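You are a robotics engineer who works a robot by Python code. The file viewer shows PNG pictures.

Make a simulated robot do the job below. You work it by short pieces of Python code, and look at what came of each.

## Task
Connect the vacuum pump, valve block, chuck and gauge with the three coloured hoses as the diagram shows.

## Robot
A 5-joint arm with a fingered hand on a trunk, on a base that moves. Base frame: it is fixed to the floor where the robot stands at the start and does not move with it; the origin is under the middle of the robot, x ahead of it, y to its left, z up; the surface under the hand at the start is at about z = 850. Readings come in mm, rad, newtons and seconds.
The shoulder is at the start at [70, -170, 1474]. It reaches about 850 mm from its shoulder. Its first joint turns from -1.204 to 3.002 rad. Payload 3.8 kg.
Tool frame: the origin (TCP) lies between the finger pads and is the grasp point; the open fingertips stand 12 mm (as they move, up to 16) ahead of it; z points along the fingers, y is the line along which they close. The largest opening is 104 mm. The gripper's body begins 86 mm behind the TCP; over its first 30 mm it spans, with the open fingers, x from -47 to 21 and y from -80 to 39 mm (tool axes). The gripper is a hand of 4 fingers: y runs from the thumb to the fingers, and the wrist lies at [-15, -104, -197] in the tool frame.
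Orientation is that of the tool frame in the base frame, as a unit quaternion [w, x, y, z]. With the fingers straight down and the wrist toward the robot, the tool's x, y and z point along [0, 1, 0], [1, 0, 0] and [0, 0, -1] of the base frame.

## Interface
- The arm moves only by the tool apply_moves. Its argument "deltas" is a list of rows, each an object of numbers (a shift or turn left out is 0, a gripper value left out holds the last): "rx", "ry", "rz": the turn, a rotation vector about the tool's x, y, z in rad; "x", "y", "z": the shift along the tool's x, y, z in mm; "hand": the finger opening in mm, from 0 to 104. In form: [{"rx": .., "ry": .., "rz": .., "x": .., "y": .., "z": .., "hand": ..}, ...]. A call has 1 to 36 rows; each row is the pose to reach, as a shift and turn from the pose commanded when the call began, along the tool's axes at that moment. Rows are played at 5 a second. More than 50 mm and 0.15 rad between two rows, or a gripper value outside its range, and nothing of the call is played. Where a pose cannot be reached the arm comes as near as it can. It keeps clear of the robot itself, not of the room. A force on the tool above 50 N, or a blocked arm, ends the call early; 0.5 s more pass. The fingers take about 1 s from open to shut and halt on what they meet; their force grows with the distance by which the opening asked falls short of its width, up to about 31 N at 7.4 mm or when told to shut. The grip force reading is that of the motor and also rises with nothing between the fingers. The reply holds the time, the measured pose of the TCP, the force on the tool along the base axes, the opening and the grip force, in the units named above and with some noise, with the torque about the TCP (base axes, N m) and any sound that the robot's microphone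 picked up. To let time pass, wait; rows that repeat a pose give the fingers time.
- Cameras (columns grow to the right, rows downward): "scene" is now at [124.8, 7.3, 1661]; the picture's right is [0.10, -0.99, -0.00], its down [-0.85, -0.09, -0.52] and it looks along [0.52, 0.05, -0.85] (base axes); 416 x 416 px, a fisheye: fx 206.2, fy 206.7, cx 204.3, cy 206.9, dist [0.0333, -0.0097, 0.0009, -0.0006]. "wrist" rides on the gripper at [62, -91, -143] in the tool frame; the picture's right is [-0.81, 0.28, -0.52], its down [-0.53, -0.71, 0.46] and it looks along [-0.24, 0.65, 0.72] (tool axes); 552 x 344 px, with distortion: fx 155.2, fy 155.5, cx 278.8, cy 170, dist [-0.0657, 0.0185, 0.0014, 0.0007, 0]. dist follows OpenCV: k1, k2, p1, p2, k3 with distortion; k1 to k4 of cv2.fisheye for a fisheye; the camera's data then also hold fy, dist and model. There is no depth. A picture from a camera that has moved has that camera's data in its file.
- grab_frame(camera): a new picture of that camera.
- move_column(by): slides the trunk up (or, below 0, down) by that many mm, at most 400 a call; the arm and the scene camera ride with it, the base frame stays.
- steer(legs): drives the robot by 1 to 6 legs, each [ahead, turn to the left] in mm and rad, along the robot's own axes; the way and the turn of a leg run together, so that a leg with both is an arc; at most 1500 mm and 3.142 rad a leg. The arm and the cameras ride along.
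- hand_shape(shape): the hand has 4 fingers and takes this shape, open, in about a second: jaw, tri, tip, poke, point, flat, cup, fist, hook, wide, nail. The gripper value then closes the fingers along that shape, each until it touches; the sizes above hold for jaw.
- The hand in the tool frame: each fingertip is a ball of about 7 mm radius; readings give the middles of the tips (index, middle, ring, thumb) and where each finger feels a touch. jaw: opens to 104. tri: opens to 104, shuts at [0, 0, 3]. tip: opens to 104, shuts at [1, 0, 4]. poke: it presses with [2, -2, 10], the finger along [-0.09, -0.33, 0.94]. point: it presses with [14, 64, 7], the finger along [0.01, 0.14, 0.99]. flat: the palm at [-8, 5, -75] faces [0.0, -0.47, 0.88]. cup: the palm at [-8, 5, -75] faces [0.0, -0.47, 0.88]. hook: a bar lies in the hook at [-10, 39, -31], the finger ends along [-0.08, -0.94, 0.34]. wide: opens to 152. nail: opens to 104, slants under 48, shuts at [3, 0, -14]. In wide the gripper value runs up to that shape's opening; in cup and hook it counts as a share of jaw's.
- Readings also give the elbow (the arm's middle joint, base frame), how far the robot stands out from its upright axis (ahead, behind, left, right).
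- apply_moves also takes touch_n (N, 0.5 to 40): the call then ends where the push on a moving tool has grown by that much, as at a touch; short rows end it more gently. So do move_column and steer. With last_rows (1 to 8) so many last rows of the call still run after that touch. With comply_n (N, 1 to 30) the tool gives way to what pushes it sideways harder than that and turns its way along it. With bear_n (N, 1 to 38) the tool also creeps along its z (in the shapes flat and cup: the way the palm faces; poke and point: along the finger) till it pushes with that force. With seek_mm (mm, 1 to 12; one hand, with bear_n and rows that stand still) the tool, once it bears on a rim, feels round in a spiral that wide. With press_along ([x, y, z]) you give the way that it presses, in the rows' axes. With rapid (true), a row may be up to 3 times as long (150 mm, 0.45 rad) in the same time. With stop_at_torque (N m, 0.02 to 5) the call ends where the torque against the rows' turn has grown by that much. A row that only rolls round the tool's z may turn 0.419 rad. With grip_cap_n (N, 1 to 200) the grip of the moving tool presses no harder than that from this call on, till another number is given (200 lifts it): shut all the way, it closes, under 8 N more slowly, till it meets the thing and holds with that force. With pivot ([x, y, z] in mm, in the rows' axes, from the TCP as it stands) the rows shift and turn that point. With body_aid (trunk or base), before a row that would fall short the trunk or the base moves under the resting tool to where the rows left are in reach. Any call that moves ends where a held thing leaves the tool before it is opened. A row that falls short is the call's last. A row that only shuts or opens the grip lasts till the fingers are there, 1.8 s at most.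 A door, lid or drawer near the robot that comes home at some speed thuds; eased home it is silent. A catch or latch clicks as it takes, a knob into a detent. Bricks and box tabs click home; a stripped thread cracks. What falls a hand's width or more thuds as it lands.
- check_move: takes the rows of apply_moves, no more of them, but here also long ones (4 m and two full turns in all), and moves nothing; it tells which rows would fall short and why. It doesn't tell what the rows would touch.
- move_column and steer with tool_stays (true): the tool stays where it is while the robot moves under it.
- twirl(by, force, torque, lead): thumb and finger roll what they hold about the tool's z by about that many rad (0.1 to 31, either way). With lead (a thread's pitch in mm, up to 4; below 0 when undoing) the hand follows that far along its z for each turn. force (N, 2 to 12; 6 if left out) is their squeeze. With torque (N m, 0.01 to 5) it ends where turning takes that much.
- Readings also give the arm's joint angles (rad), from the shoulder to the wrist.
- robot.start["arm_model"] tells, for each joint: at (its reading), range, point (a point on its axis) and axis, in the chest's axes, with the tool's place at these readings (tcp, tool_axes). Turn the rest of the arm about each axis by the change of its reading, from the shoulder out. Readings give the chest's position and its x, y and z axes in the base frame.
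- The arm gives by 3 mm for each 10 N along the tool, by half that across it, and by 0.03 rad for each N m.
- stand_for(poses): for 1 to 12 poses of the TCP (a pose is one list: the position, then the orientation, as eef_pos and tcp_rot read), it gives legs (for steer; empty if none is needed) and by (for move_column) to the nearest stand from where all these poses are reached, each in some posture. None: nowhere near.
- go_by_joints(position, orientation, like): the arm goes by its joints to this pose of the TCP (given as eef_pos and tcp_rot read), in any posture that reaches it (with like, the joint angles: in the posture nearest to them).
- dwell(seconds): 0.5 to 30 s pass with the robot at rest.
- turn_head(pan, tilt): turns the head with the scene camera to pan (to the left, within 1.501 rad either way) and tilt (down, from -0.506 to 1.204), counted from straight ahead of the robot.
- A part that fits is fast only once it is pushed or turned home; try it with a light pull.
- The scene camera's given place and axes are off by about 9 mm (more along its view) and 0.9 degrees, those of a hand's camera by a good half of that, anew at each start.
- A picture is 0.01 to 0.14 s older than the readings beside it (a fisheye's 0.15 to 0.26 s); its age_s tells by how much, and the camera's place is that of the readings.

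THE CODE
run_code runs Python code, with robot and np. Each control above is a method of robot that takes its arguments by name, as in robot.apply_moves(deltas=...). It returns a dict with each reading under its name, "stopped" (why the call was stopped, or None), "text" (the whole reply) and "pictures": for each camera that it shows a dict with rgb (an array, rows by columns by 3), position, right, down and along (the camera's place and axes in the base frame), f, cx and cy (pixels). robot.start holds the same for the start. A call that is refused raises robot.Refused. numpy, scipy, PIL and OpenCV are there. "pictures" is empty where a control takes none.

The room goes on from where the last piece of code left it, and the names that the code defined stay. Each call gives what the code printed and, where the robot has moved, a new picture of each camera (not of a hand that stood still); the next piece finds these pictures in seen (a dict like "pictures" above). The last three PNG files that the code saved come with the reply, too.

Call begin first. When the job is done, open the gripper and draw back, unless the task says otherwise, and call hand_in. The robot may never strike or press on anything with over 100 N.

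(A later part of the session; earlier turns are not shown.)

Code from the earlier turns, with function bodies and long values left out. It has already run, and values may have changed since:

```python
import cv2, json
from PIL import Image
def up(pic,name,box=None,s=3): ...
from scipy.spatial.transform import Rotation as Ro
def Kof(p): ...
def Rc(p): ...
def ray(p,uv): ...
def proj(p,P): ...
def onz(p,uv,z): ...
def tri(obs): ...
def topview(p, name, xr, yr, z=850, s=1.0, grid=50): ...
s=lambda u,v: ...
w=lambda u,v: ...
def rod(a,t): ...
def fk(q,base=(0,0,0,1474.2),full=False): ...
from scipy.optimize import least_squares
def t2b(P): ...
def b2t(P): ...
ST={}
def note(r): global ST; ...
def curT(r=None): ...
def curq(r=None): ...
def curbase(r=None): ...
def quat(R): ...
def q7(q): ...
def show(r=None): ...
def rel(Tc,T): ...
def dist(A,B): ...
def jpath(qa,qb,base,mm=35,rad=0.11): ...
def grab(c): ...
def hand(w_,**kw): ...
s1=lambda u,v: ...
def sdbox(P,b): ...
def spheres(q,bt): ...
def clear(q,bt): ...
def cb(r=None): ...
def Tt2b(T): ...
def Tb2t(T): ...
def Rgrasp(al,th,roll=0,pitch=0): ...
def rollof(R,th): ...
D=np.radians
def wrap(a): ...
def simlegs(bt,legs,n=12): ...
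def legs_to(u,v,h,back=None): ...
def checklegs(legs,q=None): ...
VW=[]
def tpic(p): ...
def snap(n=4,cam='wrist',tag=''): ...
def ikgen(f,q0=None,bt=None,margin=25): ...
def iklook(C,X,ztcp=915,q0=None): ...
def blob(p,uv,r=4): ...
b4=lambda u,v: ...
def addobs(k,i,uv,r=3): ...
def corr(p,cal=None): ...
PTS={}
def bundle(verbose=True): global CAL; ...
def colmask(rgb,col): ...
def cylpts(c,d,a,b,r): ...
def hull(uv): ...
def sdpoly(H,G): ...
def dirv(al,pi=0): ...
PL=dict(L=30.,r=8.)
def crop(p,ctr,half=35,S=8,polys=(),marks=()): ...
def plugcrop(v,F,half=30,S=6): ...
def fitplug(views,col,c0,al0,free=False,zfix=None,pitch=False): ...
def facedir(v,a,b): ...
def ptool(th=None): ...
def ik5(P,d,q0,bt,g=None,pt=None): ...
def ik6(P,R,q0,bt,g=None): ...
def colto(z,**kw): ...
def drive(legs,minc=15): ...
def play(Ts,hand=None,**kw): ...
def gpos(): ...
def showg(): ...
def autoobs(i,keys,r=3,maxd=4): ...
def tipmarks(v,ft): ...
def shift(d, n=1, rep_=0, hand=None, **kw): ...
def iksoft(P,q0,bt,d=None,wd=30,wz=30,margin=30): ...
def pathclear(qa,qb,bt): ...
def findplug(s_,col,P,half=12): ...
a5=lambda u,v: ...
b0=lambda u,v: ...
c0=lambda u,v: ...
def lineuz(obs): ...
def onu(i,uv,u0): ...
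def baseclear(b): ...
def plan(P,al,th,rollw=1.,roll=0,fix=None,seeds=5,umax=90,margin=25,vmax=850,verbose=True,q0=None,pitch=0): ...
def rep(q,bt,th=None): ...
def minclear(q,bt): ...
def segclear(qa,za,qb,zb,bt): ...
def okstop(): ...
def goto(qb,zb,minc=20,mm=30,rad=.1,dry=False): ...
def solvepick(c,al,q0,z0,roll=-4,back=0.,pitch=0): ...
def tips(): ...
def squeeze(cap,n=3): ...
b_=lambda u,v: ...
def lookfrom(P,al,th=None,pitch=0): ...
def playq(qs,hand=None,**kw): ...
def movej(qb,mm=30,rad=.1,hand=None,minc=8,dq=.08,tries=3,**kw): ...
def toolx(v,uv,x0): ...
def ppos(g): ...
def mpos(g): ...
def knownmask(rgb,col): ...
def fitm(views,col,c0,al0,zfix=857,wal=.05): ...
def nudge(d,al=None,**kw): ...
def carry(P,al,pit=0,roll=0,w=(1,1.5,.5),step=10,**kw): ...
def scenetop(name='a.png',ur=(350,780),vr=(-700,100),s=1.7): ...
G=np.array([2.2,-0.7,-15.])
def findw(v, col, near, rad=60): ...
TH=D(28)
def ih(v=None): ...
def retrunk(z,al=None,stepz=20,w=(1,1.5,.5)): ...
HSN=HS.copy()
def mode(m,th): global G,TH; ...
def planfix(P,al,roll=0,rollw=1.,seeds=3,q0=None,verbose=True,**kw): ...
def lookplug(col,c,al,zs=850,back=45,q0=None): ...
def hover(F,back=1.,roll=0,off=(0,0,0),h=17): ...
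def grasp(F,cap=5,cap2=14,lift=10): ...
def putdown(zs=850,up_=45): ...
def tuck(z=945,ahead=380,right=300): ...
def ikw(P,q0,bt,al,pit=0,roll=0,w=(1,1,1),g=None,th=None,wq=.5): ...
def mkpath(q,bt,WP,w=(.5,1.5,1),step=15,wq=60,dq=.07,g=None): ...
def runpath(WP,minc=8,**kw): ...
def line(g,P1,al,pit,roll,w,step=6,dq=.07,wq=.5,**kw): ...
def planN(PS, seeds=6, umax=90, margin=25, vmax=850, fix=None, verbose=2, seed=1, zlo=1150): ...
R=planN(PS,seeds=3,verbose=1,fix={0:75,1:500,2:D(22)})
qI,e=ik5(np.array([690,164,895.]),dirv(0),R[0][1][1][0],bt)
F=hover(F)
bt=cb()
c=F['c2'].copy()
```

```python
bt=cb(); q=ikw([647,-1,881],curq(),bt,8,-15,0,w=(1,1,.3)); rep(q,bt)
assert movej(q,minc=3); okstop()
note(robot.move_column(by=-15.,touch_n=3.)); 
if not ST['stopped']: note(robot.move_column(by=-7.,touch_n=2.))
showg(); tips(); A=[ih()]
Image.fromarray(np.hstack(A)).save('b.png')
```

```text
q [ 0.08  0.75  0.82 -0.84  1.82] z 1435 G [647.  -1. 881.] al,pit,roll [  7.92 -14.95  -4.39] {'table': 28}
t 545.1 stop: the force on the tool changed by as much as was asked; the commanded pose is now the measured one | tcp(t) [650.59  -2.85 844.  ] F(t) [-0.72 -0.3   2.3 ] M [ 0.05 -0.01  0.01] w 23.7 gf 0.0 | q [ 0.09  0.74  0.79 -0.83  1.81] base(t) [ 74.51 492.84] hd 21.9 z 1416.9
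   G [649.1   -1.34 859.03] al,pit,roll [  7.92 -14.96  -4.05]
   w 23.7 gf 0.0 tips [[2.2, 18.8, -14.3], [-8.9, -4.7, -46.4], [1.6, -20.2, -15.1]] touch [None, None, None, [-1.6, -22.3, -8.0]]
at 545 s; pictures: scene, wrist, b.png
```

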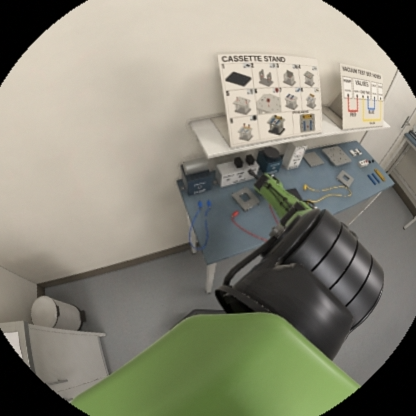

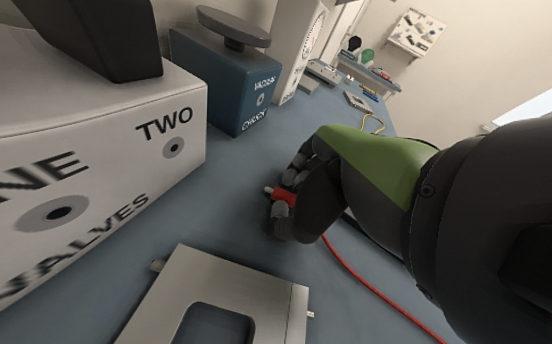

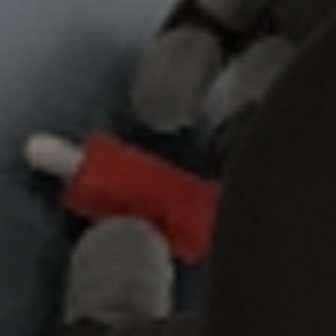

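```python
note(robot.move_column(by=1.5)); 
note(robot.apply_moves(deltas=[{'hand':0.}]*3,grip_cap_n=4)); tips()
a=rollof(fk(curq(),cb())[:3,:3],TH)
r=line(G,mpos(G)+[8,19,1],5,-15,a[2],(1,1,.3),step=4,minc=0); okstop(); showg(); tips(); A=[ih()]
hand(24); note(robot.move_column(by=30.)); okstop(); A.append(ih())
Image.fromarray(np.hstack(A)).save('b.png')
F=lookplug('red',np.array([656,18.]),D(6),q0=R[0][1][0][0])
F=hover(F); showg()
```

```text
w 7.9 gf 4.1 tips [[3.9, 9.7, -13.1], [-8.7, -4.0, -54.0], [3.1, -14.2, -14.5]] touch [[2.5, 5.2, -11.8], None, None, [2.5, -7.9, -12.4]]
t 549.3 stop: None | tcp(t) [657.56  15.81 847.3 ] F(t) [ 0.33 -0.94  0.8 ] M [-0.01 -0.01  0.03] w 7.9 gf 4.3 | q [ 0.14  0.72  0.8  -0.91  1.83] base(t) [ 74.2  494.51] hd 21.9 z 1417.1
   G [656.23  16.94 862.38] al,pit,roll [  4.84 -15.04  -2.13]
   w 7.9 gf 4.3 tips [[3.9, 9.7, -13.1], [-8.7, -4.0, -54.0], [3.1, -14.2, -14.5]] touch [[2.8, 5.4, -11.1], None, None, [2.7, -7.5, -13.4]]
  c0.7 q [-0.08  0.78  1.02 -0.76  2.15] base 74 494 22 z1396 al,pit,roll [ 6.    0.   -0.02] {'table': 5}
goto: clearance 39, 2 steps
found [(array([656.,  17., 857.]), 6, 392.75)]
{'c': array([655.28,  17.09, 857.  ]), 'al': 0.1459861635306708, 'L': 25.0, 'r': 7.0, 'pitch': 0.0, 'rms': 0.084} 8.364391037614093
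  q [-0.09  0.78  0.98 -0.7   2.13] z 1403 G [654.29  16.95 859.  ] al,pit,roll [ 8.36 -0.    0.  ] {'table': 5}
goto: clearance 43, 2 steps
hover fit [654.35  18.55 857.  ] 8.0 0.122 d [0.97 0.2  0.  ]
t 557.7 stop: None | tcp(t) [657.52  18.34 861.3 ] F(t) [ 0.07 -0.76  0.2 ] M [ 0.01  0.01 -0.01] w 25.0 gf 0.1 | q [-0.08  0.77  0.97 -0.68  2.12] base(t) [ 73.12 494.75] hd 21.9 z 1423.3
   G [652.39  18.21 875.58] al,pit,roll [ 8.46 -0.    0.3 ]
at 558 s; pictures: scene, wrist, b.png, a.png
```

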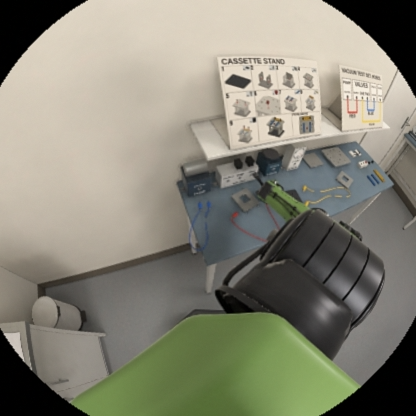

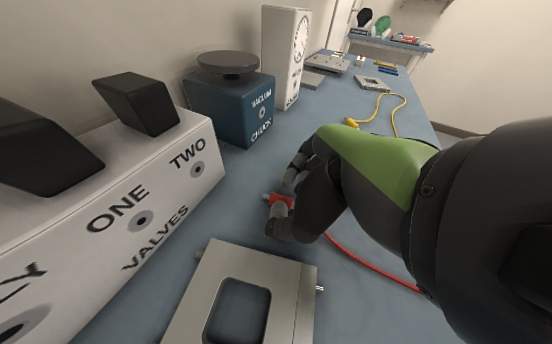

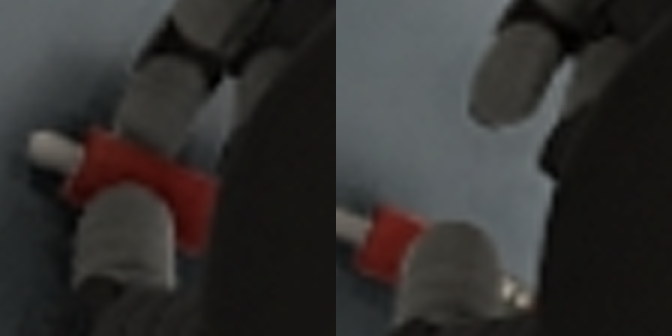

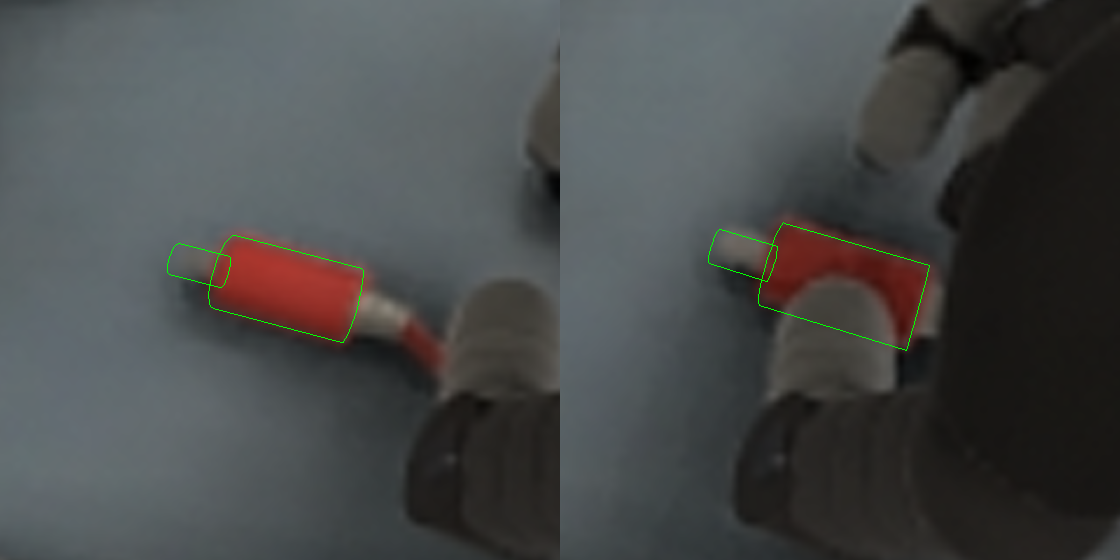

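```python
grasp(F)
```

```text
t 560.6 stop: the force on the tool changed by as much as was asked; the commanded pose is now the measured one | tcp(t) [657.83  18.98 844.6 ] F(t) [0.28 0.23 1.9 ] M [-0.01  0.01  0.01] w 24.0 gf 0.0 | q [-0.09  0.77  0.98 -0.69  2.12] base(t) [ 74.91 493.45] hd 21.9 z 1405.6
   G [652.66  18.79 858.87] al,pit,roll [8.61 0.15 0.47]
   w 24.0 gf 0.0 tips [[2.3, 19.7, -13.7], [-8.8, -2.9, -47.0], [2.2, -19.2, -14.0]] touch [[-3.1, 20.0, -7.4], None, None, [-2.0, -22.1, -6.6]]
   w 9.3 gf 5.2 tips [[2.5, 10.6, -14.0], [-8.6, -3.2, -54.3], [3.3, -14.5, -15.3]] touch [[0.9, 9.0, -11.3], None, None, [2.4, -9.0, -13.8]]
   w 7.4 gf 6.0 tips [[3.7, 9.8, -13.1], [-7.5, -2.1, -58.1], [3.2, -14.1, -15.0]] touch [[4.3, 4.6, -13.0], None, None, [2.4, -8.7, -14.4]]
t 564.3 stop: None | tcp(t) [659.68  17.87 852.8 ] F(t) [0.28 0.54 0.4 ] M [0.02 0.   0.  ] w 7.4 gf 6.0 | q [-0.09  0.78  0.98 -0.69  2.13] base(t) [ 73.85 494.41] hd 21.9 z 1412.4
   G [654.52  17.77 867.07] al,pit,roll [8.42 0.08 0.17]
at 564 s; pictures: scene, wrist, b.png
```

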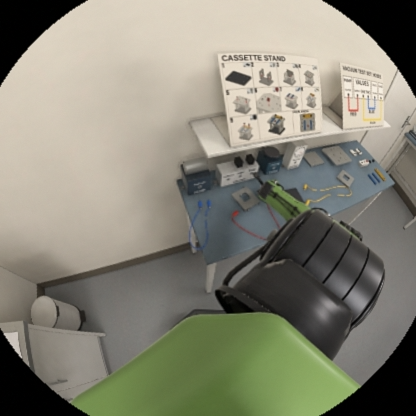

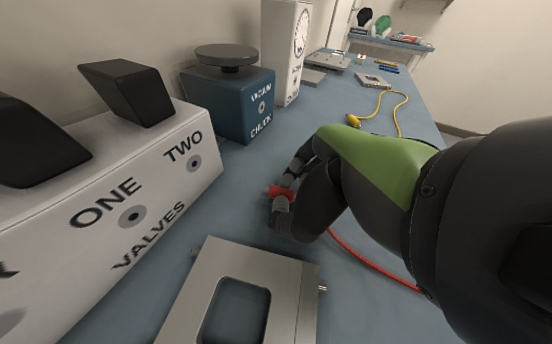

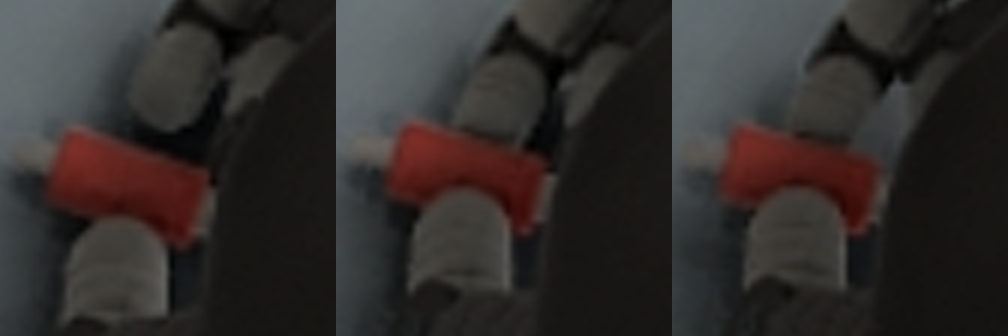

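```python
bt=cb()
for u in (680,700,727):
    q,e=ik5(np.array([u,163.4,894.5]),dirv(D(-1.2)),qI,bt); rep(q,bt); print(e)
qs=mkpath(curq(),bt,[([655,22,897],5),([680,163.4,897],-1.2)],w=(2,2,.2),step=12)
```

```text
  q [ 0.02  0.62  1.32 -1.18  2.22] z 1412 G [680.  163.4 894.5] al,pit,roll [-1.2  -0.   10.25] {'table': 34, 'shelf': 53, 'inst': 48, 'brk': 58}
1.4957433064022863e-13
  q [ 0.1   0.61  1.23 -1.15  2.17] z 1412 G [700.  163.4 894.5] al,pit,roll [-1.2  -0.   10.76] {'table': 34, 'shelf': 41, 'inst': 28, 'lever': 48, 'pump': 47, 'motor': 50, 'brk': 45}
5.3444202652522e-13
  q [ 0.21  0.59  1.09 -1.09  2.12] z 1412 G [727.  163.4 894.5] al,pit,roll [-1.2  -0.   11.69] {'table': 33, 'shelf': 31, 'inst': 1, 'lever': 21, 'pump': 29, 'motor': 37, 'brk': 34}
2.819752278428407e-13
  q [-0.14  0.82  1.14 -0.85  2.2 ] z 1412 G [655.  22. 897.] al,pit,roll [ 5.76  0.24 -1.51] {'table': 43}
  q [ 0.02  0.63  1.33 -1.18  2.22] z 1412 G [680.  163.4 897. ] al,pit,roll [-0.85  0.41 10.14] {'table': 36, 'shelf': 52, 'inst': 49, 'brk': 58}
rows 15 min clearance 24
at 564 s; pictures: none, as the robot has not moved
```

```python
r=playq(qs); okstop(); note(robot.dwell(seconds=.5)); showg(); tips()
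v=snap(n=4,tag='B at sup'); p=corr(v)
Image.fromarray(crop(p,(262,188),55,9,marks=[proj(p,PTS['sup'])])).save('a.png')
```

```text
t 568.3 stop: None | tcp(t) [685.62 165.12 883.7 ] F(t) [0.54 0.04 0.8 ] M [0.02 0.04 0.01] w 7.4 gf 6.5 | q [ 0.02  0.62  1.33 -1.18  2.22] base(t) [ 73.79 494.54] hd 21.9 z 1412.4
   G [680.4  163.36 897.84] al,pit,roll [-0.92  0.39 10.23]
   w 7.4 gf 6.5 tips [[3.7, 9.8, -13.1], [-7.5, -2.1, -58.1], [3.2, -14.1, -15.0]] touch [[3.6, 5.4, -13.0], None, None, [1.7, -7.8, -13.1]]
at 568 s; pictures: scene, wrist, a.png
```

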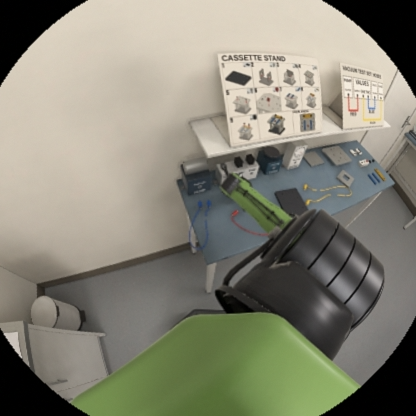

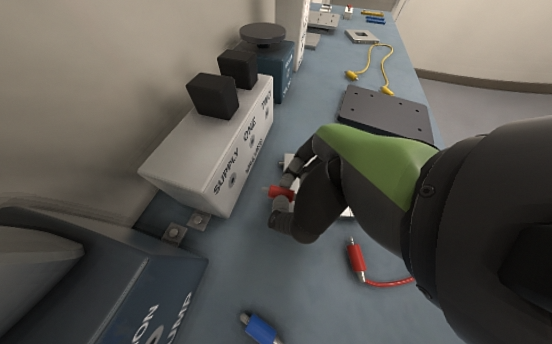

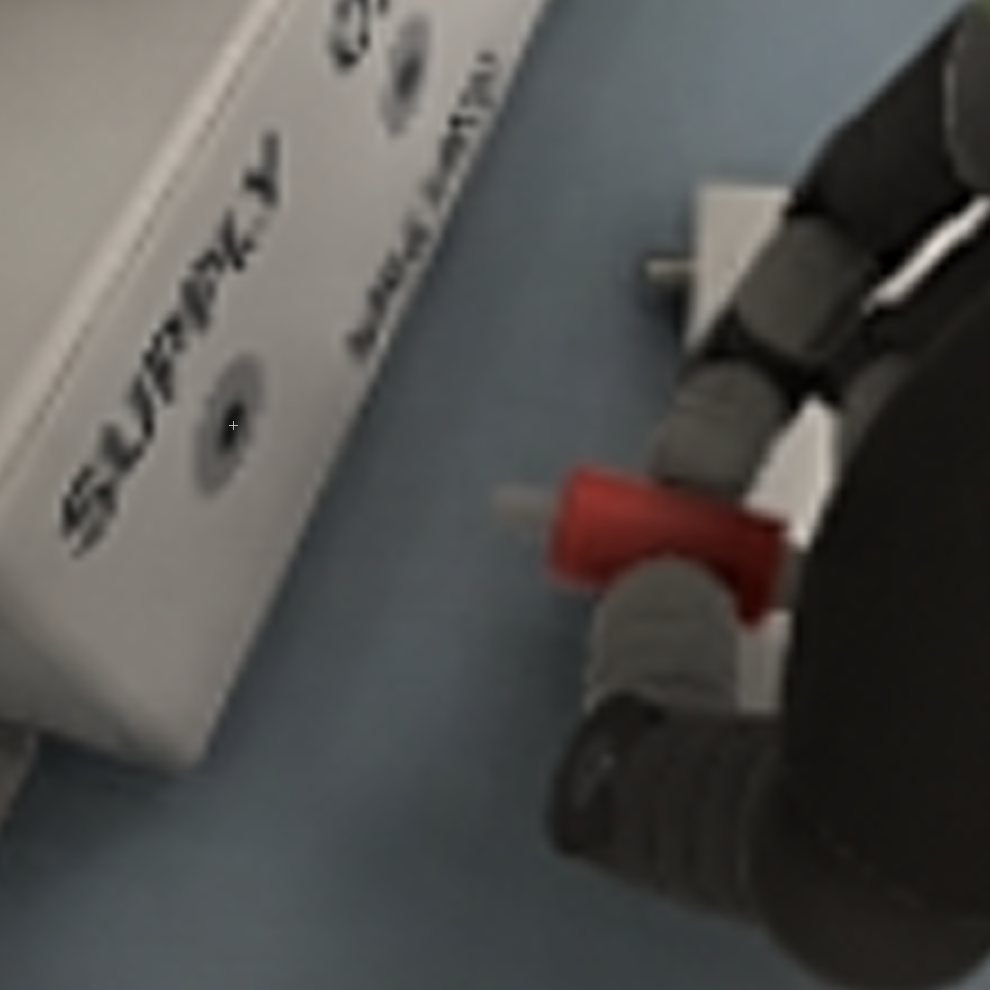

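```python
print(PL)
def toolpic(v):
    p=dict(corr(v)); T=v['T']; R_=T[:3,:3]
    # camera in tool frame (nominal mount + CAL)
    o=dict(p); o['position']=R_.T@(p['position']-T[:3,3])
    for k in ('right','down','along'): o[k]=R_.T@p[k]
    return o
for vv in VW[-4:]:
    o=toolpic(vv); print(o['position'],o['along'],o['right'])
```

```text
{'L': 25.0, 'r': 7.0}
[  60.31  -91.33 -139.85] [-0.25  0.65  0.71] [-0.81  0.27 -0.53]
[  60.04  -91.2  -141.52] [-0.25  0.65  0.71] [-0.81  0.27 -0.53]
[  58.    -90.6  -141.88] [-0.25  0.65  0.72] [-0.81  0.27 -0.53]
[  59.59  -91.57 -140.15] [-0.25  0.65  0.72] [-0.81  0.27 -0.53]
at 568 s; pictures: none, as the robot has not moved
```

```python
ws=[toolpic(a) for a in VW if a.get('cam','wrist')=='wrist' and 'T' in a]
TC=dict(ws[-1]); TC['position']=np.mean([a['position'] for a in ws],0)
Rm=Ro.from_matrix(np.array([Rc(a) for a in ws])).mean().as_matrix(); TC['right'],TC['down'],TC['along']=Rm.T; print(len(ws),TC['position'],Rm.T)
def tdir(yaw,pit):
    p_=ptool(); n=np.array([np.sin(TH),0,-np.cos(TH)]); l=np.array([0,-1.,0])   # n up, l left
    return p_*np.cos(yaw)*np.cos(pit)+l*np.sin(yaw)*np.cos(pit)+n*np.sin(pit)
def inhand(v,col,wp=.15,x0=None,name='a.png',pin=8.):
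    rgb=v['rgb']; ft=np.array(ST['fingertips']); mid=(ft[0]+ft[3])/2; m=colmask(rgb,col)
    yy,xx=np.mgrid[172:215,255:305]; Gp=np.c_[xx.ravel(),yy.ravel()]
    th=proj(TC,ft[3]); occ=(np.hypot(Gp[:,0]-th[0],np.minimum(Gp[:,1]-th[1],0))<10)&(Gp[:,1]>th[1]-10)|(Gp[:,0]>295.5)
    Gp=Gp[~occ]; mm=m[Gp[:,1],Gp[:,0]]; mm=np.clip(mm/max(np.percentile(mm[mm>.3],40),.3),0,1)
    xi=np.r_[mid+[0,0.5,0.7],0,0] if x0 is None else x0
    x=xi.copy()
    for soft in (2,.8):
        def res(x):
            H=hull(proj(TC,cylpts(x[:3],tdir(x[3]/50,x[4]/50),-12.5,12.5,7)))
            return np.r_[1/(1+np.exp(sdpoly(H,Gp)/(soft*.5)))-mm,(x[1]-xi[1])*3,(x[4])*wp,x[3]*.05]
        o=least_squares(res,x,max_nfev=60); x=o.x
    d=tdir(x[3]/50,x[4]/50); c=x[:3]
    print('in hand c',c,'yaw %.1f pitch %.1f'%tuple(np.degrees(x[3:]/50)),'cost %.1f'%o.cost,'mid',mid)
    im=crop({'rgb':rgb},(278,194),24,14,[hull(proj(TC,cylpts(c,d,-12.5,12.5,7))),hull(proj(TC,cylpts(c,d,12.5,12.5+pin,2.5)))],[th])
    if name: Image.fromarray(im).save(name)
    return dict(c=c,d=d,im=im)
H1=inhand(v,'red',wp=.05); H2=inhand(v,'red',wp=5); Image.fromarray(np.hstack([H1['im'],H2['im']])).save('a.png')
```

```text
111 [  60.11  -92.07 -140.66] [[-0.81  0.27 -0.53]
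 [-0.53 -0.71  0.46]
 [-0.25  0.65  0.72]]
in hand c [  3.55  -1.68 -12.1 ] yaw 1.7 pitch 2.2 cost 3.7 mid [  3.45  -2.15 -14.05]
in hand c [  3.37  -1.68 -12.22] yaw 0.4 pitch 0.0 cost 3.8 mid [  3.45  -2.15 -14.05]
at 568 s; pictures: a.png
```

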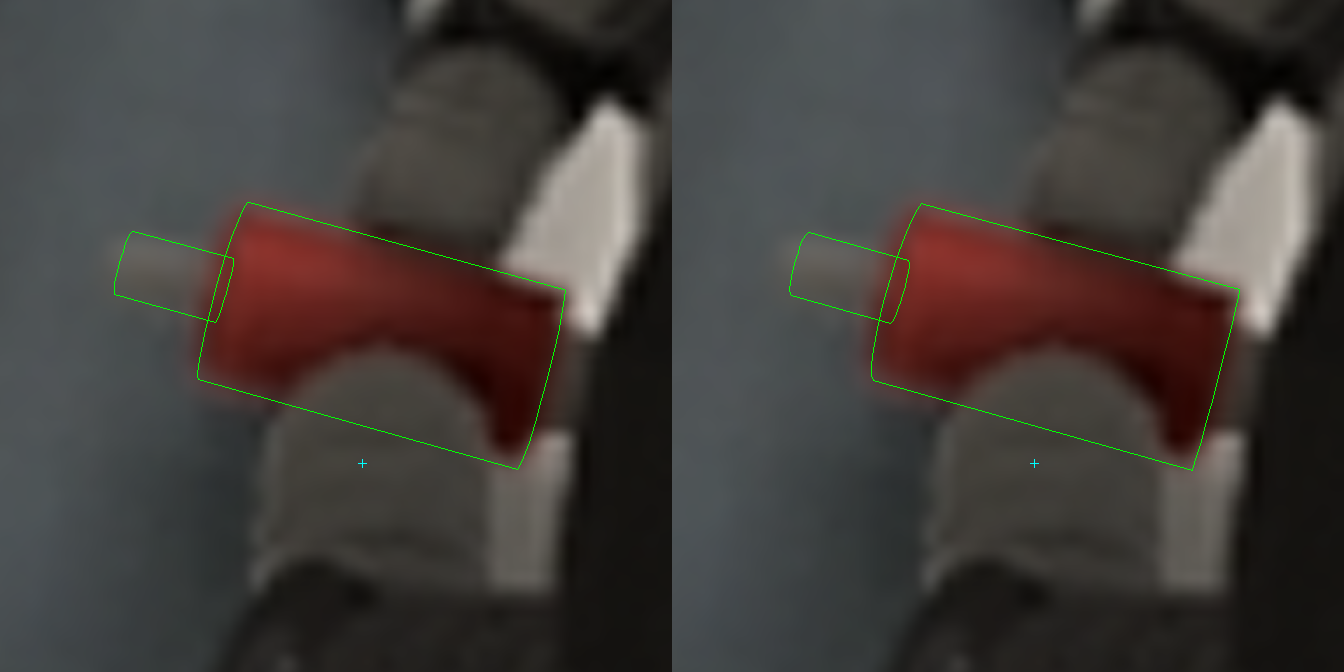

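```python
AN=D(-1.2); NV=dirv(AN); LV=np.array([-NV[1],NV[0],0]); PIN=20.5
def movetip(H,dP,al=AN,pit=0.,step=3.,fixdir=True,**kw):
    # move pin tip by dP (table frame), and make the plug axis point along (al,pit)
    bt=cb(); q=curq(); g=H['c']+PIN*H['d']; T=fk(q,bt); P0=T[:3,:3]@g+T[:3,3]; d0=T[:3,:3]@H['d']; d1=dirv(al,pit) if fixdir else d0
    n=max(1,int(np.ceil(np.linalg.norm(dP)/step)),int(np.ceil(np.linalg.norm(d1-d0)/.03))); qs=[]
    for k in range(1,n+1):
        d=d0+(d1-d0)*k/n; q,e=ik5(P0+np.array(dP)*k/n,d/np.linalg.norm(d),q,bt,g=g,pt=H['d']); assert e<.1; qs.append(q)
    m=min(minclear(x,bt) for x in qs); assert m>kw.pop('minc',-8),m
    return playq(qs,**kw)
def aim(key,col,H=None,wp=1.,n=5):
    v=snap(n=n,tag='aim '+key); p=corr(v); H=H or inhand(v,col,wp=wp,name=None)
    uv0=proj(p,PTS[key]); uv=blob(v,uv0,3); s=(PTS[key]-p['position'])@ray(p,uv)
    ht=TC['position']+s*ray(TC,uv); tip=H['c']+PIN*H['d']; Rt=v['T'][:3,:3]; e=Rt@(ht-tip); dd=Rt@H['d']
    print('hole px off',uv-uv0,'| hole-tip: gap %.1f left %.1f up %.1f'%(e@NV,e@LV,e[2]),'| plug al %.1f pit %.1f'%(np.degrees(np.arctan2(dd[1],dd[0])),np.degrees(np.arcsin(dd[2]))))
    im=crop(v,(268,190),34,12,[hull(proj(TC,cylpts(H['c'],H['d'],-12.5,12.5,7))),hull(proj(TC,cylpts(H['c'],H['d'],12.5,PIN,2.5)))],[uv,proj(TC,tip+(e@NV)*H['d'])])
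    Image.fromarray(im).save('a.png'); return H,e
H,e=aim('sup','red')
r=movetip(H,e-12*NV,step=5); okstop(); note(robot.dwell(seconds=.5))
H,e=aim('sup','red'); showg(); tips()
```

```text
in hand c [  3.38  -1.68 -12.22] yaw 0.5 pitch 0.1 cost 3.7 mid [  3.45  -2.15 -14.05]
hole px off [-0.2   0.05] | hole-tip: gap 36.2 left -0.1 up -1.1 | plug al -0.5 pit 0.6
in hand c [  3.7   -1.43 -11.55] yaw -3.5 pitch -0.3 cost 2.8 mid [  3.2   -1.9  -14.05]
hole px off [-0.13  1.08] | hole-tip: gap 11.9 left 3.0 up 0.4 | plug al -4.7 pit -1.3
t 570.3 stop: None | tcp(t) [709.18 165.3  882.7 ] F(t) [-1.01 -0.2   0.  ] M [-0.03  0.02 -0.01] w 7.1 gf 5.9 | q [ 0.12  0.61  1.21 -1.15  2.16] base(t) [ 73.76 494.44] hd 21.9 z 1412.4
   G [704.11 163.43 896.88] al,pit,roll [-1.33 -0.3  10.79]
   w 7.1 gf 5.9 tips [[3.7, 10.4, -13.3], [-7.5, -2.1, -58.1], [2.7, -14.2, -14.8]] touch [[3.6, 4.4, -12.7], None, None, [3.2, -8.0, -13.5]]
at 570 s; pictures: scene, wrist, a.png
```

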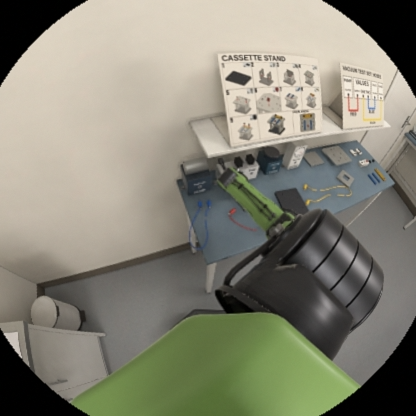

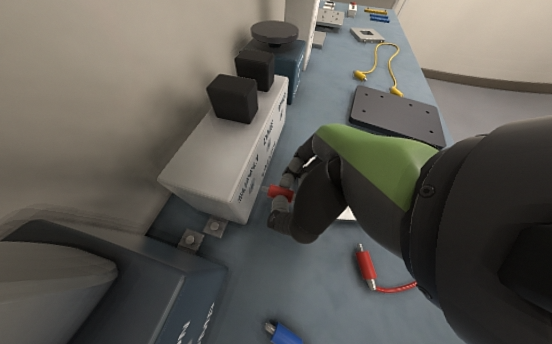

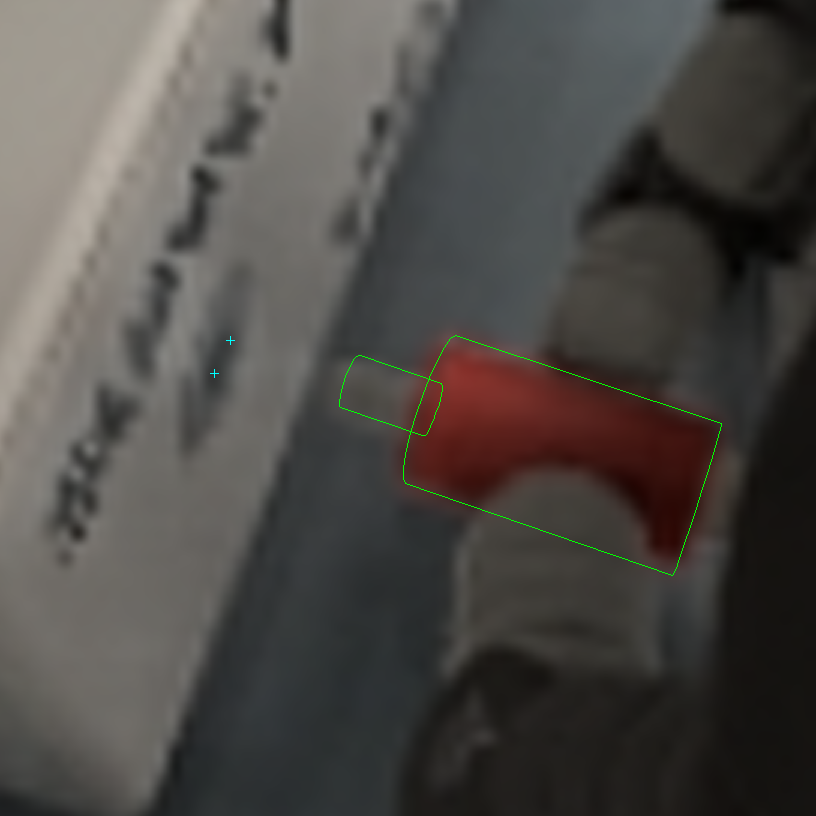

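```python
def inhand(v,col,yaw=None,pit=None,name='a.png',ft=None,wy=6.,wp=6.,quiet=False):
    rgb=v['rgb']; ft=np.array(ST['fingertips'] if ft is None else ft); mid=(ft[0]+ft[3])/2; m=colmask(rgb,col)
    yy,xx=np.mgrid[170:217,255:305]; Gp=np.c_[xx.ravel(),yy.ravel()]
    th=proj(TC,ft[3]); occ=(np.hypot(Gp[:,0]-th[0],np.minimum(Gp[:,1]-th[1],0))<10)&(Gp[:,1]>th[1]-10)|(Gp[:,0]>295.5)
    Gp=Gp[~occ]; mm=m[Gp[:,1],Gp[:,0]]; mm=np.clip(mm/max(np.percentile(mm[mm>.3],40),.3),0,1)
    xi=np.r_[mid+[0,0.5,0.7],D(yaw or 0)*50,D(pit or 0)*50]; x=xi.copy()
    for soft in (2,.8):
        def res(x):
            H=hull(proj(TC,cylpts(x[:3],tdir(x[3]/50,x[4]/50),-12.5,12.5,7)))
            return np.r_[1/(1+np.exp(sdpoly(H,Gp)/(soft*.5)))-mm,(x[1]-xi[1])*3,(x[4]-xi[4])*(.02 if pit is None else wp),(x[3]-xi[3])*(.02 if yaw is None else wy)]
        o=least_squares(res,x,max_nfev=60); x=o.x
    d=tdir(x[3]/50,x[4]/50); c=x[:3]
    if not quiet: print('in hand c',c,'yaw %.1f pitch %.1f'%tuple(np.degrees(x[3:]/50)),'cost %.2f'%o.cost,'mid',mid)
    im=crop({'rgb':rgb},(278,194),24,10,[hull(proj(TC,cylpts(c,d,-12.5,12.5,7))),hull(proj(TC,cylpts(c,d,12.5,PIN,2.5)))],[th])
    if name: Image.fromarray(im).save(name)
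    return dict(c=c,d=d,im=im,yaw=np.degrees(x[3]/50),pit=np.degrees(x[4]/50))
print([(i,VW[i]['tag']) for i in range(len(VW)-7,len(VW))])
ims=[]
for i in range(len(VW)-6,len(VW)):
    print(i); a=inhand(VW[i],'red',pit=0,name=None); b=inhand(VW[i],'red',name=None); ims.append(b['im'])
Image.fromarray(np.vstack([np.hstack(ims[:3]),np.hstack(ims[3:])])).save('a.png')
```

```text
[(115, 'hover'), (116, ''), (117, ''), (118, ''), (119, 'B at sup'), (120, 'aim sup'), (121, 'aim sup')]
116
in hand c [  2.4   -1.5  -10.88] yaw 1.0 pitch 0.0 cost 4.76 mid [  3.2   -1.9  -14.05]
in hand c [  2.33  -1.43 -10.5 ] yaw -7.7 pitch -12.1 cost 2.25 mid [  3.2   -1.9  -14.05]
117
in hand c [  3.47  -1.46 -13.2 ] yaw 1.6 pitch 0.0 cost 2.95 mid [  3.2   -1.9  -14.05]
in hand c [  3.47  -1.46 -13.2 ] yaw 1.6 pitch 0.0 cost 2.95 mid [  3.2   -1.9  -14.05]
118
in hand c [  3.31  -1.44 -11.96] yaw 1.5 pitch 0.0 cost 2.76 mid [  3.2   -1.9  -14.05]
in hand c [  3.41  -1.44 -11.88] yaw 2.2 pitch 1.5 cost 2.73 mid [  3.2   -1.9  -14.05]
119
in hand c [  3.23  -1.44 -11.88] yaw 0.5 pitch 0.0 cost 4.04 mid [  3.2   -1.9  -14.05]
in hand c [  3.42  -1.43 -11.76] yaw 1.9 pitch 2.4 cost 3.96 mid [  3.2   -1.9  -14.05]
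120
in hand c [  3.22  -1.44 -11.87] yaw 0.5 pitch 0.0 cost 3.93 mid [  3.2   -1.9  -14.05]
in hand c [  3.41  -1.43 -11.75] yaw 1.9 pitch 2.4 cost 3.85 mid [  3.2   -1.9  -14.05]
121
in hand c [  3.69  -1.43 -11.56] yaw -3.5 pitch -0.0 cost 3.07 mid [  3.2   -1.9  -14.05]
in hand c [  3.95  -1.44 -11.56] yaw 0.1 pitch 3.0 cost 3.22 mid [  3.2   -1.9  -14.05]
at 570 s; pictures: a.png
```

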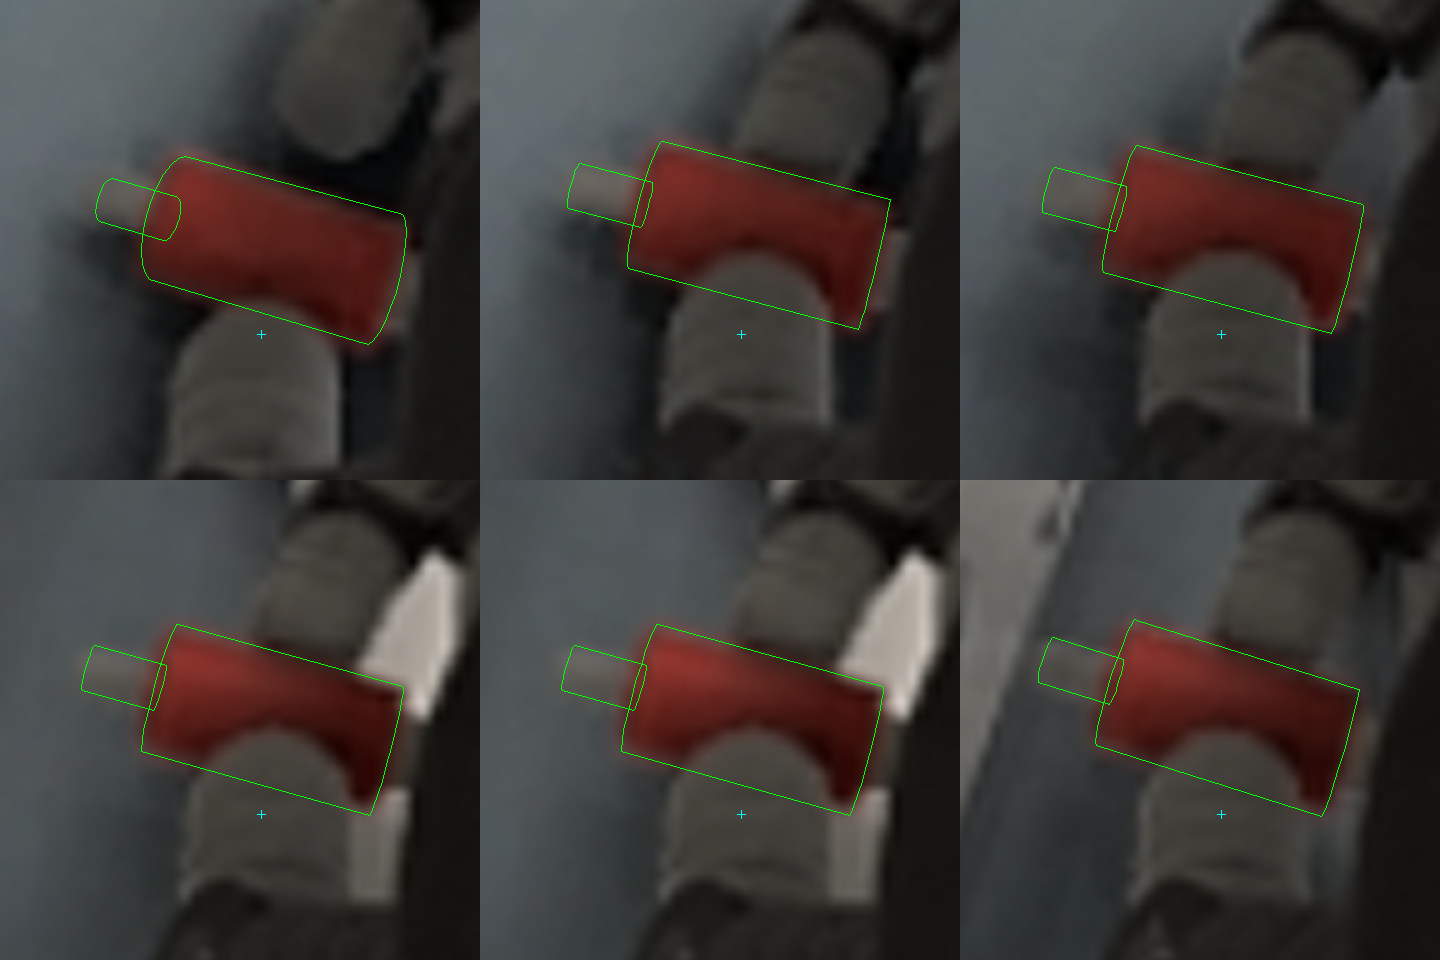

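```python
def snap(n=4,cam='wrist',tag=''):
    ps=[tpic(grab(cam)) for i in range(n)]
    o=dict(ps[-1]); o['rgb']=np.mean([a['rgb'].astype(np.float32) for a in ps],0).round().astype(np.uint8)
    o['position']=np.mean([a['position'] for a in ps],0)
    Rm=Ro.from_matrix(np.array([Rc(a) for a in ps])).mean().as_matrix(); o['right'],o['down'],o['along']=Rm.T
    o['T']=Tb2t(curT()); o['base']=cb(); o['tag']=tag; o['cam']=cam; o['q']=curq(); o['ft']=ST['fingertips']; VW.append(o); return o
def ringfit(v,P):
    # image offset of the port's grey ring against its predicted place
    p=corr(v); g=cv2.cvtColor(v['rgb'],cv2.COLOR_RGB2GRAY).astype(float); a=np.linspace(0,2*np.pi,24,endpoint=False)
    ring=lambda r:hull(proj(p,P+r*(np.outer(np.cos(a),LV)+np.outer(np.sin(a),[0,0,1]))))
    H1,H2,H3=ring(RR),ring(2.6),ring(RR+3.5); lo=(H3.min(0)-3).astype(int); hi=(H3.max(0)+4).astype(int)
    yy,xx=np.mgrid[lo[1]:hi[1],lo[0]:hi[0]]; Gp=np.c_[xx.ravel(),yy.ravel()]; Gp=Gp[sdpoly(H3,Gp)<1.5]; y=g[Gp[:,1],Gp[:,0]]
    def res(d):
        A=np.c_[np.ones(len(Gp)),Gp-Gp.mean(0),1/(1+np.exp(sdpoly(H1,Gp-d)/.4)),1/(1+np.exp(sdpoly(H2,Gp-d)/.4))]
        return A@np.linalg.lstsq(A,y,rcond=None)[0]-y
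    o=least_squares(res,np.zeros(2),bounds=(-4,4),diff_step=None); return o.x,np.sqrt(np.mean(o.fun**2))
for RR in (6,7,8):
    print(RR,[ringfit(VW[i],PTS['sup']) for i in (105,106,107,120,121)])
```

```text
6 [(array([-0.06, -0.01]), np.float64(10.479903034088316)), (array([ 0.24, -0.37]), np.float64(12.153187703116563)), (array([-0.29,  0.03]), np.float64(9.95326399265177)), (array([-0.19,  0.08]), np.float64(11.38643993399516)), (array([-0.63,  2.2 ]), np.float64(8.2352857180789))]
7 [(array([-0.07, -0.02]), np.float64(7.976967532544611)), (array([ 0.19, -0.42]), np.float64(9.502730882845041)), (array([-0.38,  0.01]), np.float64(8.106961688212651)), (array([-0.26, -0.  ]), np.float64(9.233693994441643)), (array([-0.49,  1.67]), np.float64(7.335042976611703))]
8 [(array([-0.07, -0.07]), np.float64(5.640070538196766)), (array([ 0.17, -0.49]), np.float64(5.960013213062847)), (array([-0.41, -0.06]), np.float64(5.445117948057959)), (array([-0.33, -0.01]), np.float64(6.093951289901768)), (array([-0.2 ,  0.74]), np.float64(6.628115824840391))]
at 570 s; pictures: none, as the robot has not moved
```

```python
for RR in (8.5,9,9.5,10):
    print(RR,[(ringfit(VW[i],PTS['sup'])[0].round(2).tolist(),round(ringfit(VW[i],PTS['sup'])[1],1)) for i in (105,106,107,120,121)])
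RR=8.7
def aim(key,col,yaw=0.5,H=None,n=6,usering=True):
    v=snap(n=n,tag='aim '+key); p=corr(v); H=H or inhand(v,col,yaw=yaw,name=None)
    uv0=proj(p,PTS[key]); d,rms=ringfit(v,PTS[key]); uv=uv0+(d if usering else 0); s=(PTS[key]-p['position'])@ray(p,uv)
    ht=TC['position']+s*ray(TC,uv); tip=H['c']+PIN*H['d']; Rt=Rc(p)@Rc(TC).T; e=Rt@(ht-tip); dd=Rt@H['d']
    print('ring px off',d,'rms %.1f'%rms,'| hole-tip: gap %.1f left %.1f up %.1f'%(e@NV,e@LV,e[2]),'| plug al %.1f pit %.1f'%(np.degrees(np.arctan2(dd[1],dd[0])),np.degrees(np.arcsin(dd[2]))))
    im=crop(v,(272,190),30,12,[hull(proj(TC,cylpts(H['c'],H['d'],-12.5,12.5,7))),hull(proj(TC,cylpts(H['c'],H['d'],12.5,PIN,2.5)))],[uv,proj(TC,tip+(e@NV)*H['d'])])
    im0=crop(v,(272,190),30,12); Image.fromarray(np.hstack([im,im0])).save('a.png'); return H,e
H,e=aim('sup','red')
r=movetip(H,e-5*NV,step=3); okstop(); note(robot.dwell(seconds=.5))
H,e=aim('sup','red'); showg(); tips()
```

```text
8.5 [([-0.07, -0.08], np.float64(4.9)), ([0.18, -0.51], np.float64(4.6)), ([-0.41, -0.08], np.float64(4.5)), ([-0.33, -0.04], np.float64(4.8)), ([-0.09, 0.44], np.float64(6.4))]
9 [([-0.06, -0.08], np.float64(4.7)), ([0.19, -0.52], np.float64(4.2)), ([-0.41, -0.07], np.float64(4.0)), ([-0.32, -0.03], np.float64(4.3)), ([-0.02, 0.27], np.float64(6.1))]
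9.5 [([-0.05, -0.08], np.float64(5.1)), ([0.2, -0.51], np.float64(5.0)), ([-0.41, -0.06], np.float64(4.4)), ([-0.31, -0.01], np.float64(4.7)), ([0.03, 0.23], np.float64(6.1))]
10 [([-0.03, -0.08], np.float64(5.9)), ([0.22, -0.51], np.float64(6.4)), ([-0.41, -0.0], np.float64(5.2)), ([-0.29, -0.0], np.float64(5.6)), ([0.06, 0.22], np.float64(6.3))]
in hand c [  3.99  -1.44 -11.56] yaw 0.5 pitch 3.3 cost 3.30 mid [  3.2   -1.9  -14.05]
ring px off [-0.03  0.3 ] rms 6.2 | hole-tip: gap 11.8 left 1.1 up -1.0 | plug al -1.6 pit 3.0
in hand c [  4.    -1.56 -11.57] yaw 0.5 pitch 3.1 cost 3.26 mid [  3.65  -2.05 -14.1 ]
ring px off [-0.08  0.88] rms 5.7 | hole-tip: gap 4.6 left 0.3 up -0.0 | plug al -1.6 pit 0.2
t 571.8 stop: None | tcp(t) [715.48 164.98 882.9 ] F(t) [ 0.   -0.32 -0.5 ] M [-0.02  0.04  0.  ] w 7.1 gf 6.1 | q [ 0.18  0.59  1.16 -1.19  2.11] base(t) [ 73.88 494.51] hd 21.9 z 1412.4
   G [711.08 163.23 897.32] al,pit,roll [-1.64 -3.04 10.36]
   w 7.1 gf 6.1 tips [[3.7, 10.4, -13.3], [-7.5, -2.1, -58.1], [3.6, -14.5, -14.9]] touch [[4.2, 4.6, -13.5], None, None, [2.7, -8.7, -14.6]]
at 572 s; pictures: scene, wrist, a.png
```

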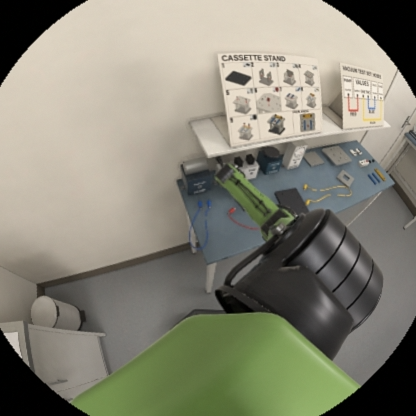

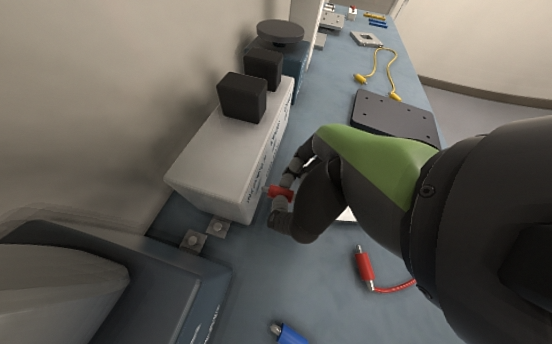

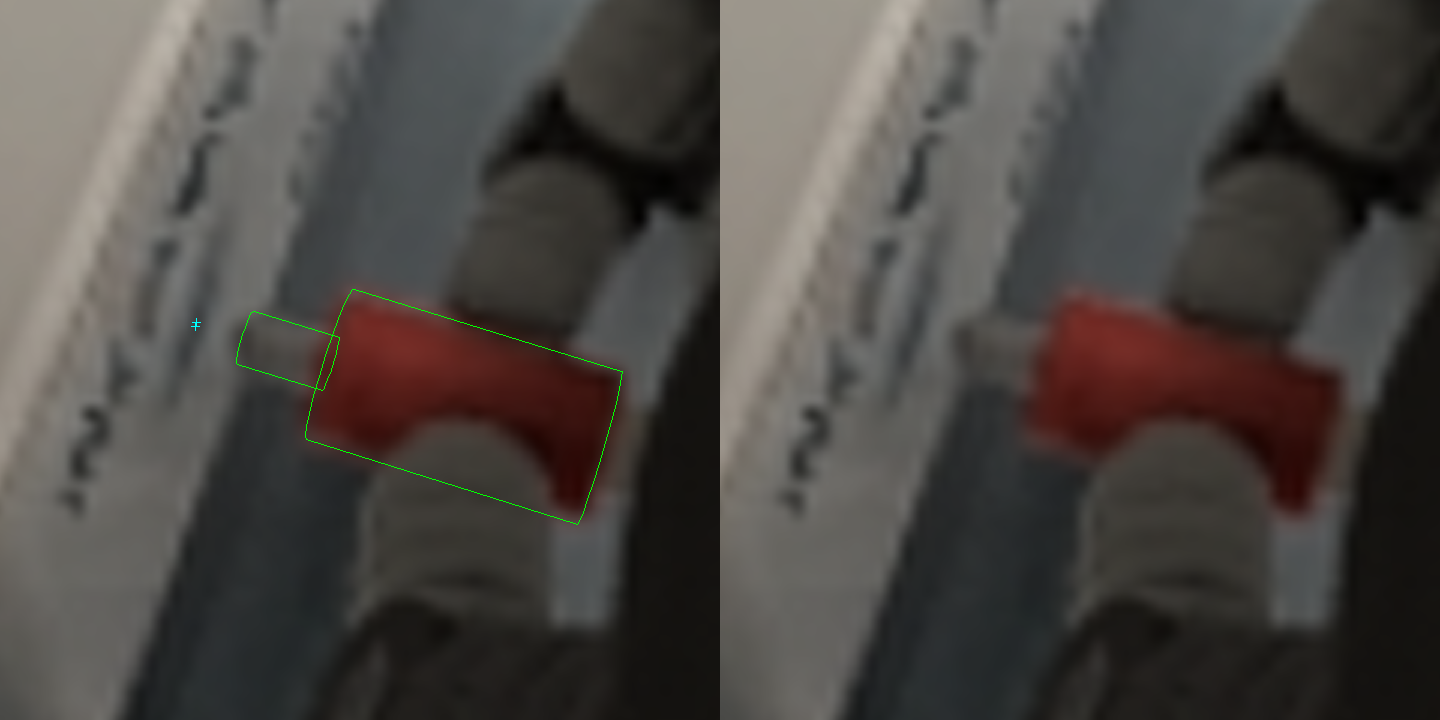

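```python
def st():
    t=ST['text']; mf=[x for x in t.split('\n') if 'mean force' in x or 'sound' in x or 'click' in x or 'micro' in x]
    print('  t',ST['time_s'],'stop',(ST['stopped'] or '')[:30],'tip',ppos(H['c']+PIN*H['d']),'m',mpos(H['c']+PIN*H['d']),'F',b2t(ST['ft_force']),mf)
st()
r=movetip(H,13*NV,step=1,fixdir=False,touch_n=3.); st(); print(ST['text'][:600])
note(robot.dwell(seconds=.5)); st(); tips()
H2,e=aim('sup','red',usering=False)
```

```text
t 571.8 stop  tip [734.7  163.77 895.2 ] m [734.63 165.89 893.44] F [ 0.   -0.32 -0.5 ] ['mean force: [-0.1, 0.32, -0.14]']
STOPPED stopped in row 9: the force on the tool changed by as much as was asked; the commanded pose now lies on the row's line, as far along as the tool got
  t 574.1 stop stopped in row 9: the force on tip [739.72 165.18 893.98] m [739.65 164.71 893.02] F [-1.18  0.58  0.6 ] []
time_s: 574.1
eef_pos: [636.4, 376.4, 881.8]
tcp_rot: [-0.116, 0.967, 0.112, 0.198]
ft_force: [-1.3, 0.2, 0.6]
moment: [0.0, -0.01, 0.01]
gripper_width: 7.1
grip_force: 11.7
shape: nail
fingertips: [[4.2, 10.5, -13.9], [-7.5, -2.1, -58.1], [-24.7, -4.1, -66.0], [2.6, -13.3, -14.9]]
touch: [[3.5, 4.3, -13.1], -, -, [3.8, -8.0, -12.7]]
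joint angles: [0.209, 0.59, 0.0, 1.117, 0.0, -1.178, 2.087]
elbow: [268.7, 316.9, 1140.5]
joints allow a turn about the tool's z of: [0.0, 0.0]
trunk travel left (down, up): [-865.0, 75.0]
robot x, y, heading: [-77.8, 495.2, 0.69]
stands out: [516.0, 272.0, 309.0,
  t 574.6 stop  tip [740.34 165.81 895.09] m [740.2  165.16 893.63] F [-1.13 -0.27  0.8 ] ['mean force: [-2.27, -0.17, 0.48]']
   w 7.3 gf 5.6 tips [[2.9, 10.0, -12.9], [-7.9, -2.0, -59.3], [2.6, -13.3, -14.9]] touch [[3.0, 6.1, -13.0], None, None, [2.7, -8.4, -13.9]]
in hand c [  3.14  -1.2  -11.87] yaw 0.5 pitch 6.5 cost 4.14 mid [  2.75  -1.65 -13.9 ]
ring px off [0.36 0.22] rms 10.2 | hole-tip: gap -0.5 left -0.2 up -0.2 | plug al -2.2 pit 2.9
at 575 s; pictures: scene, wrist, a.png
```

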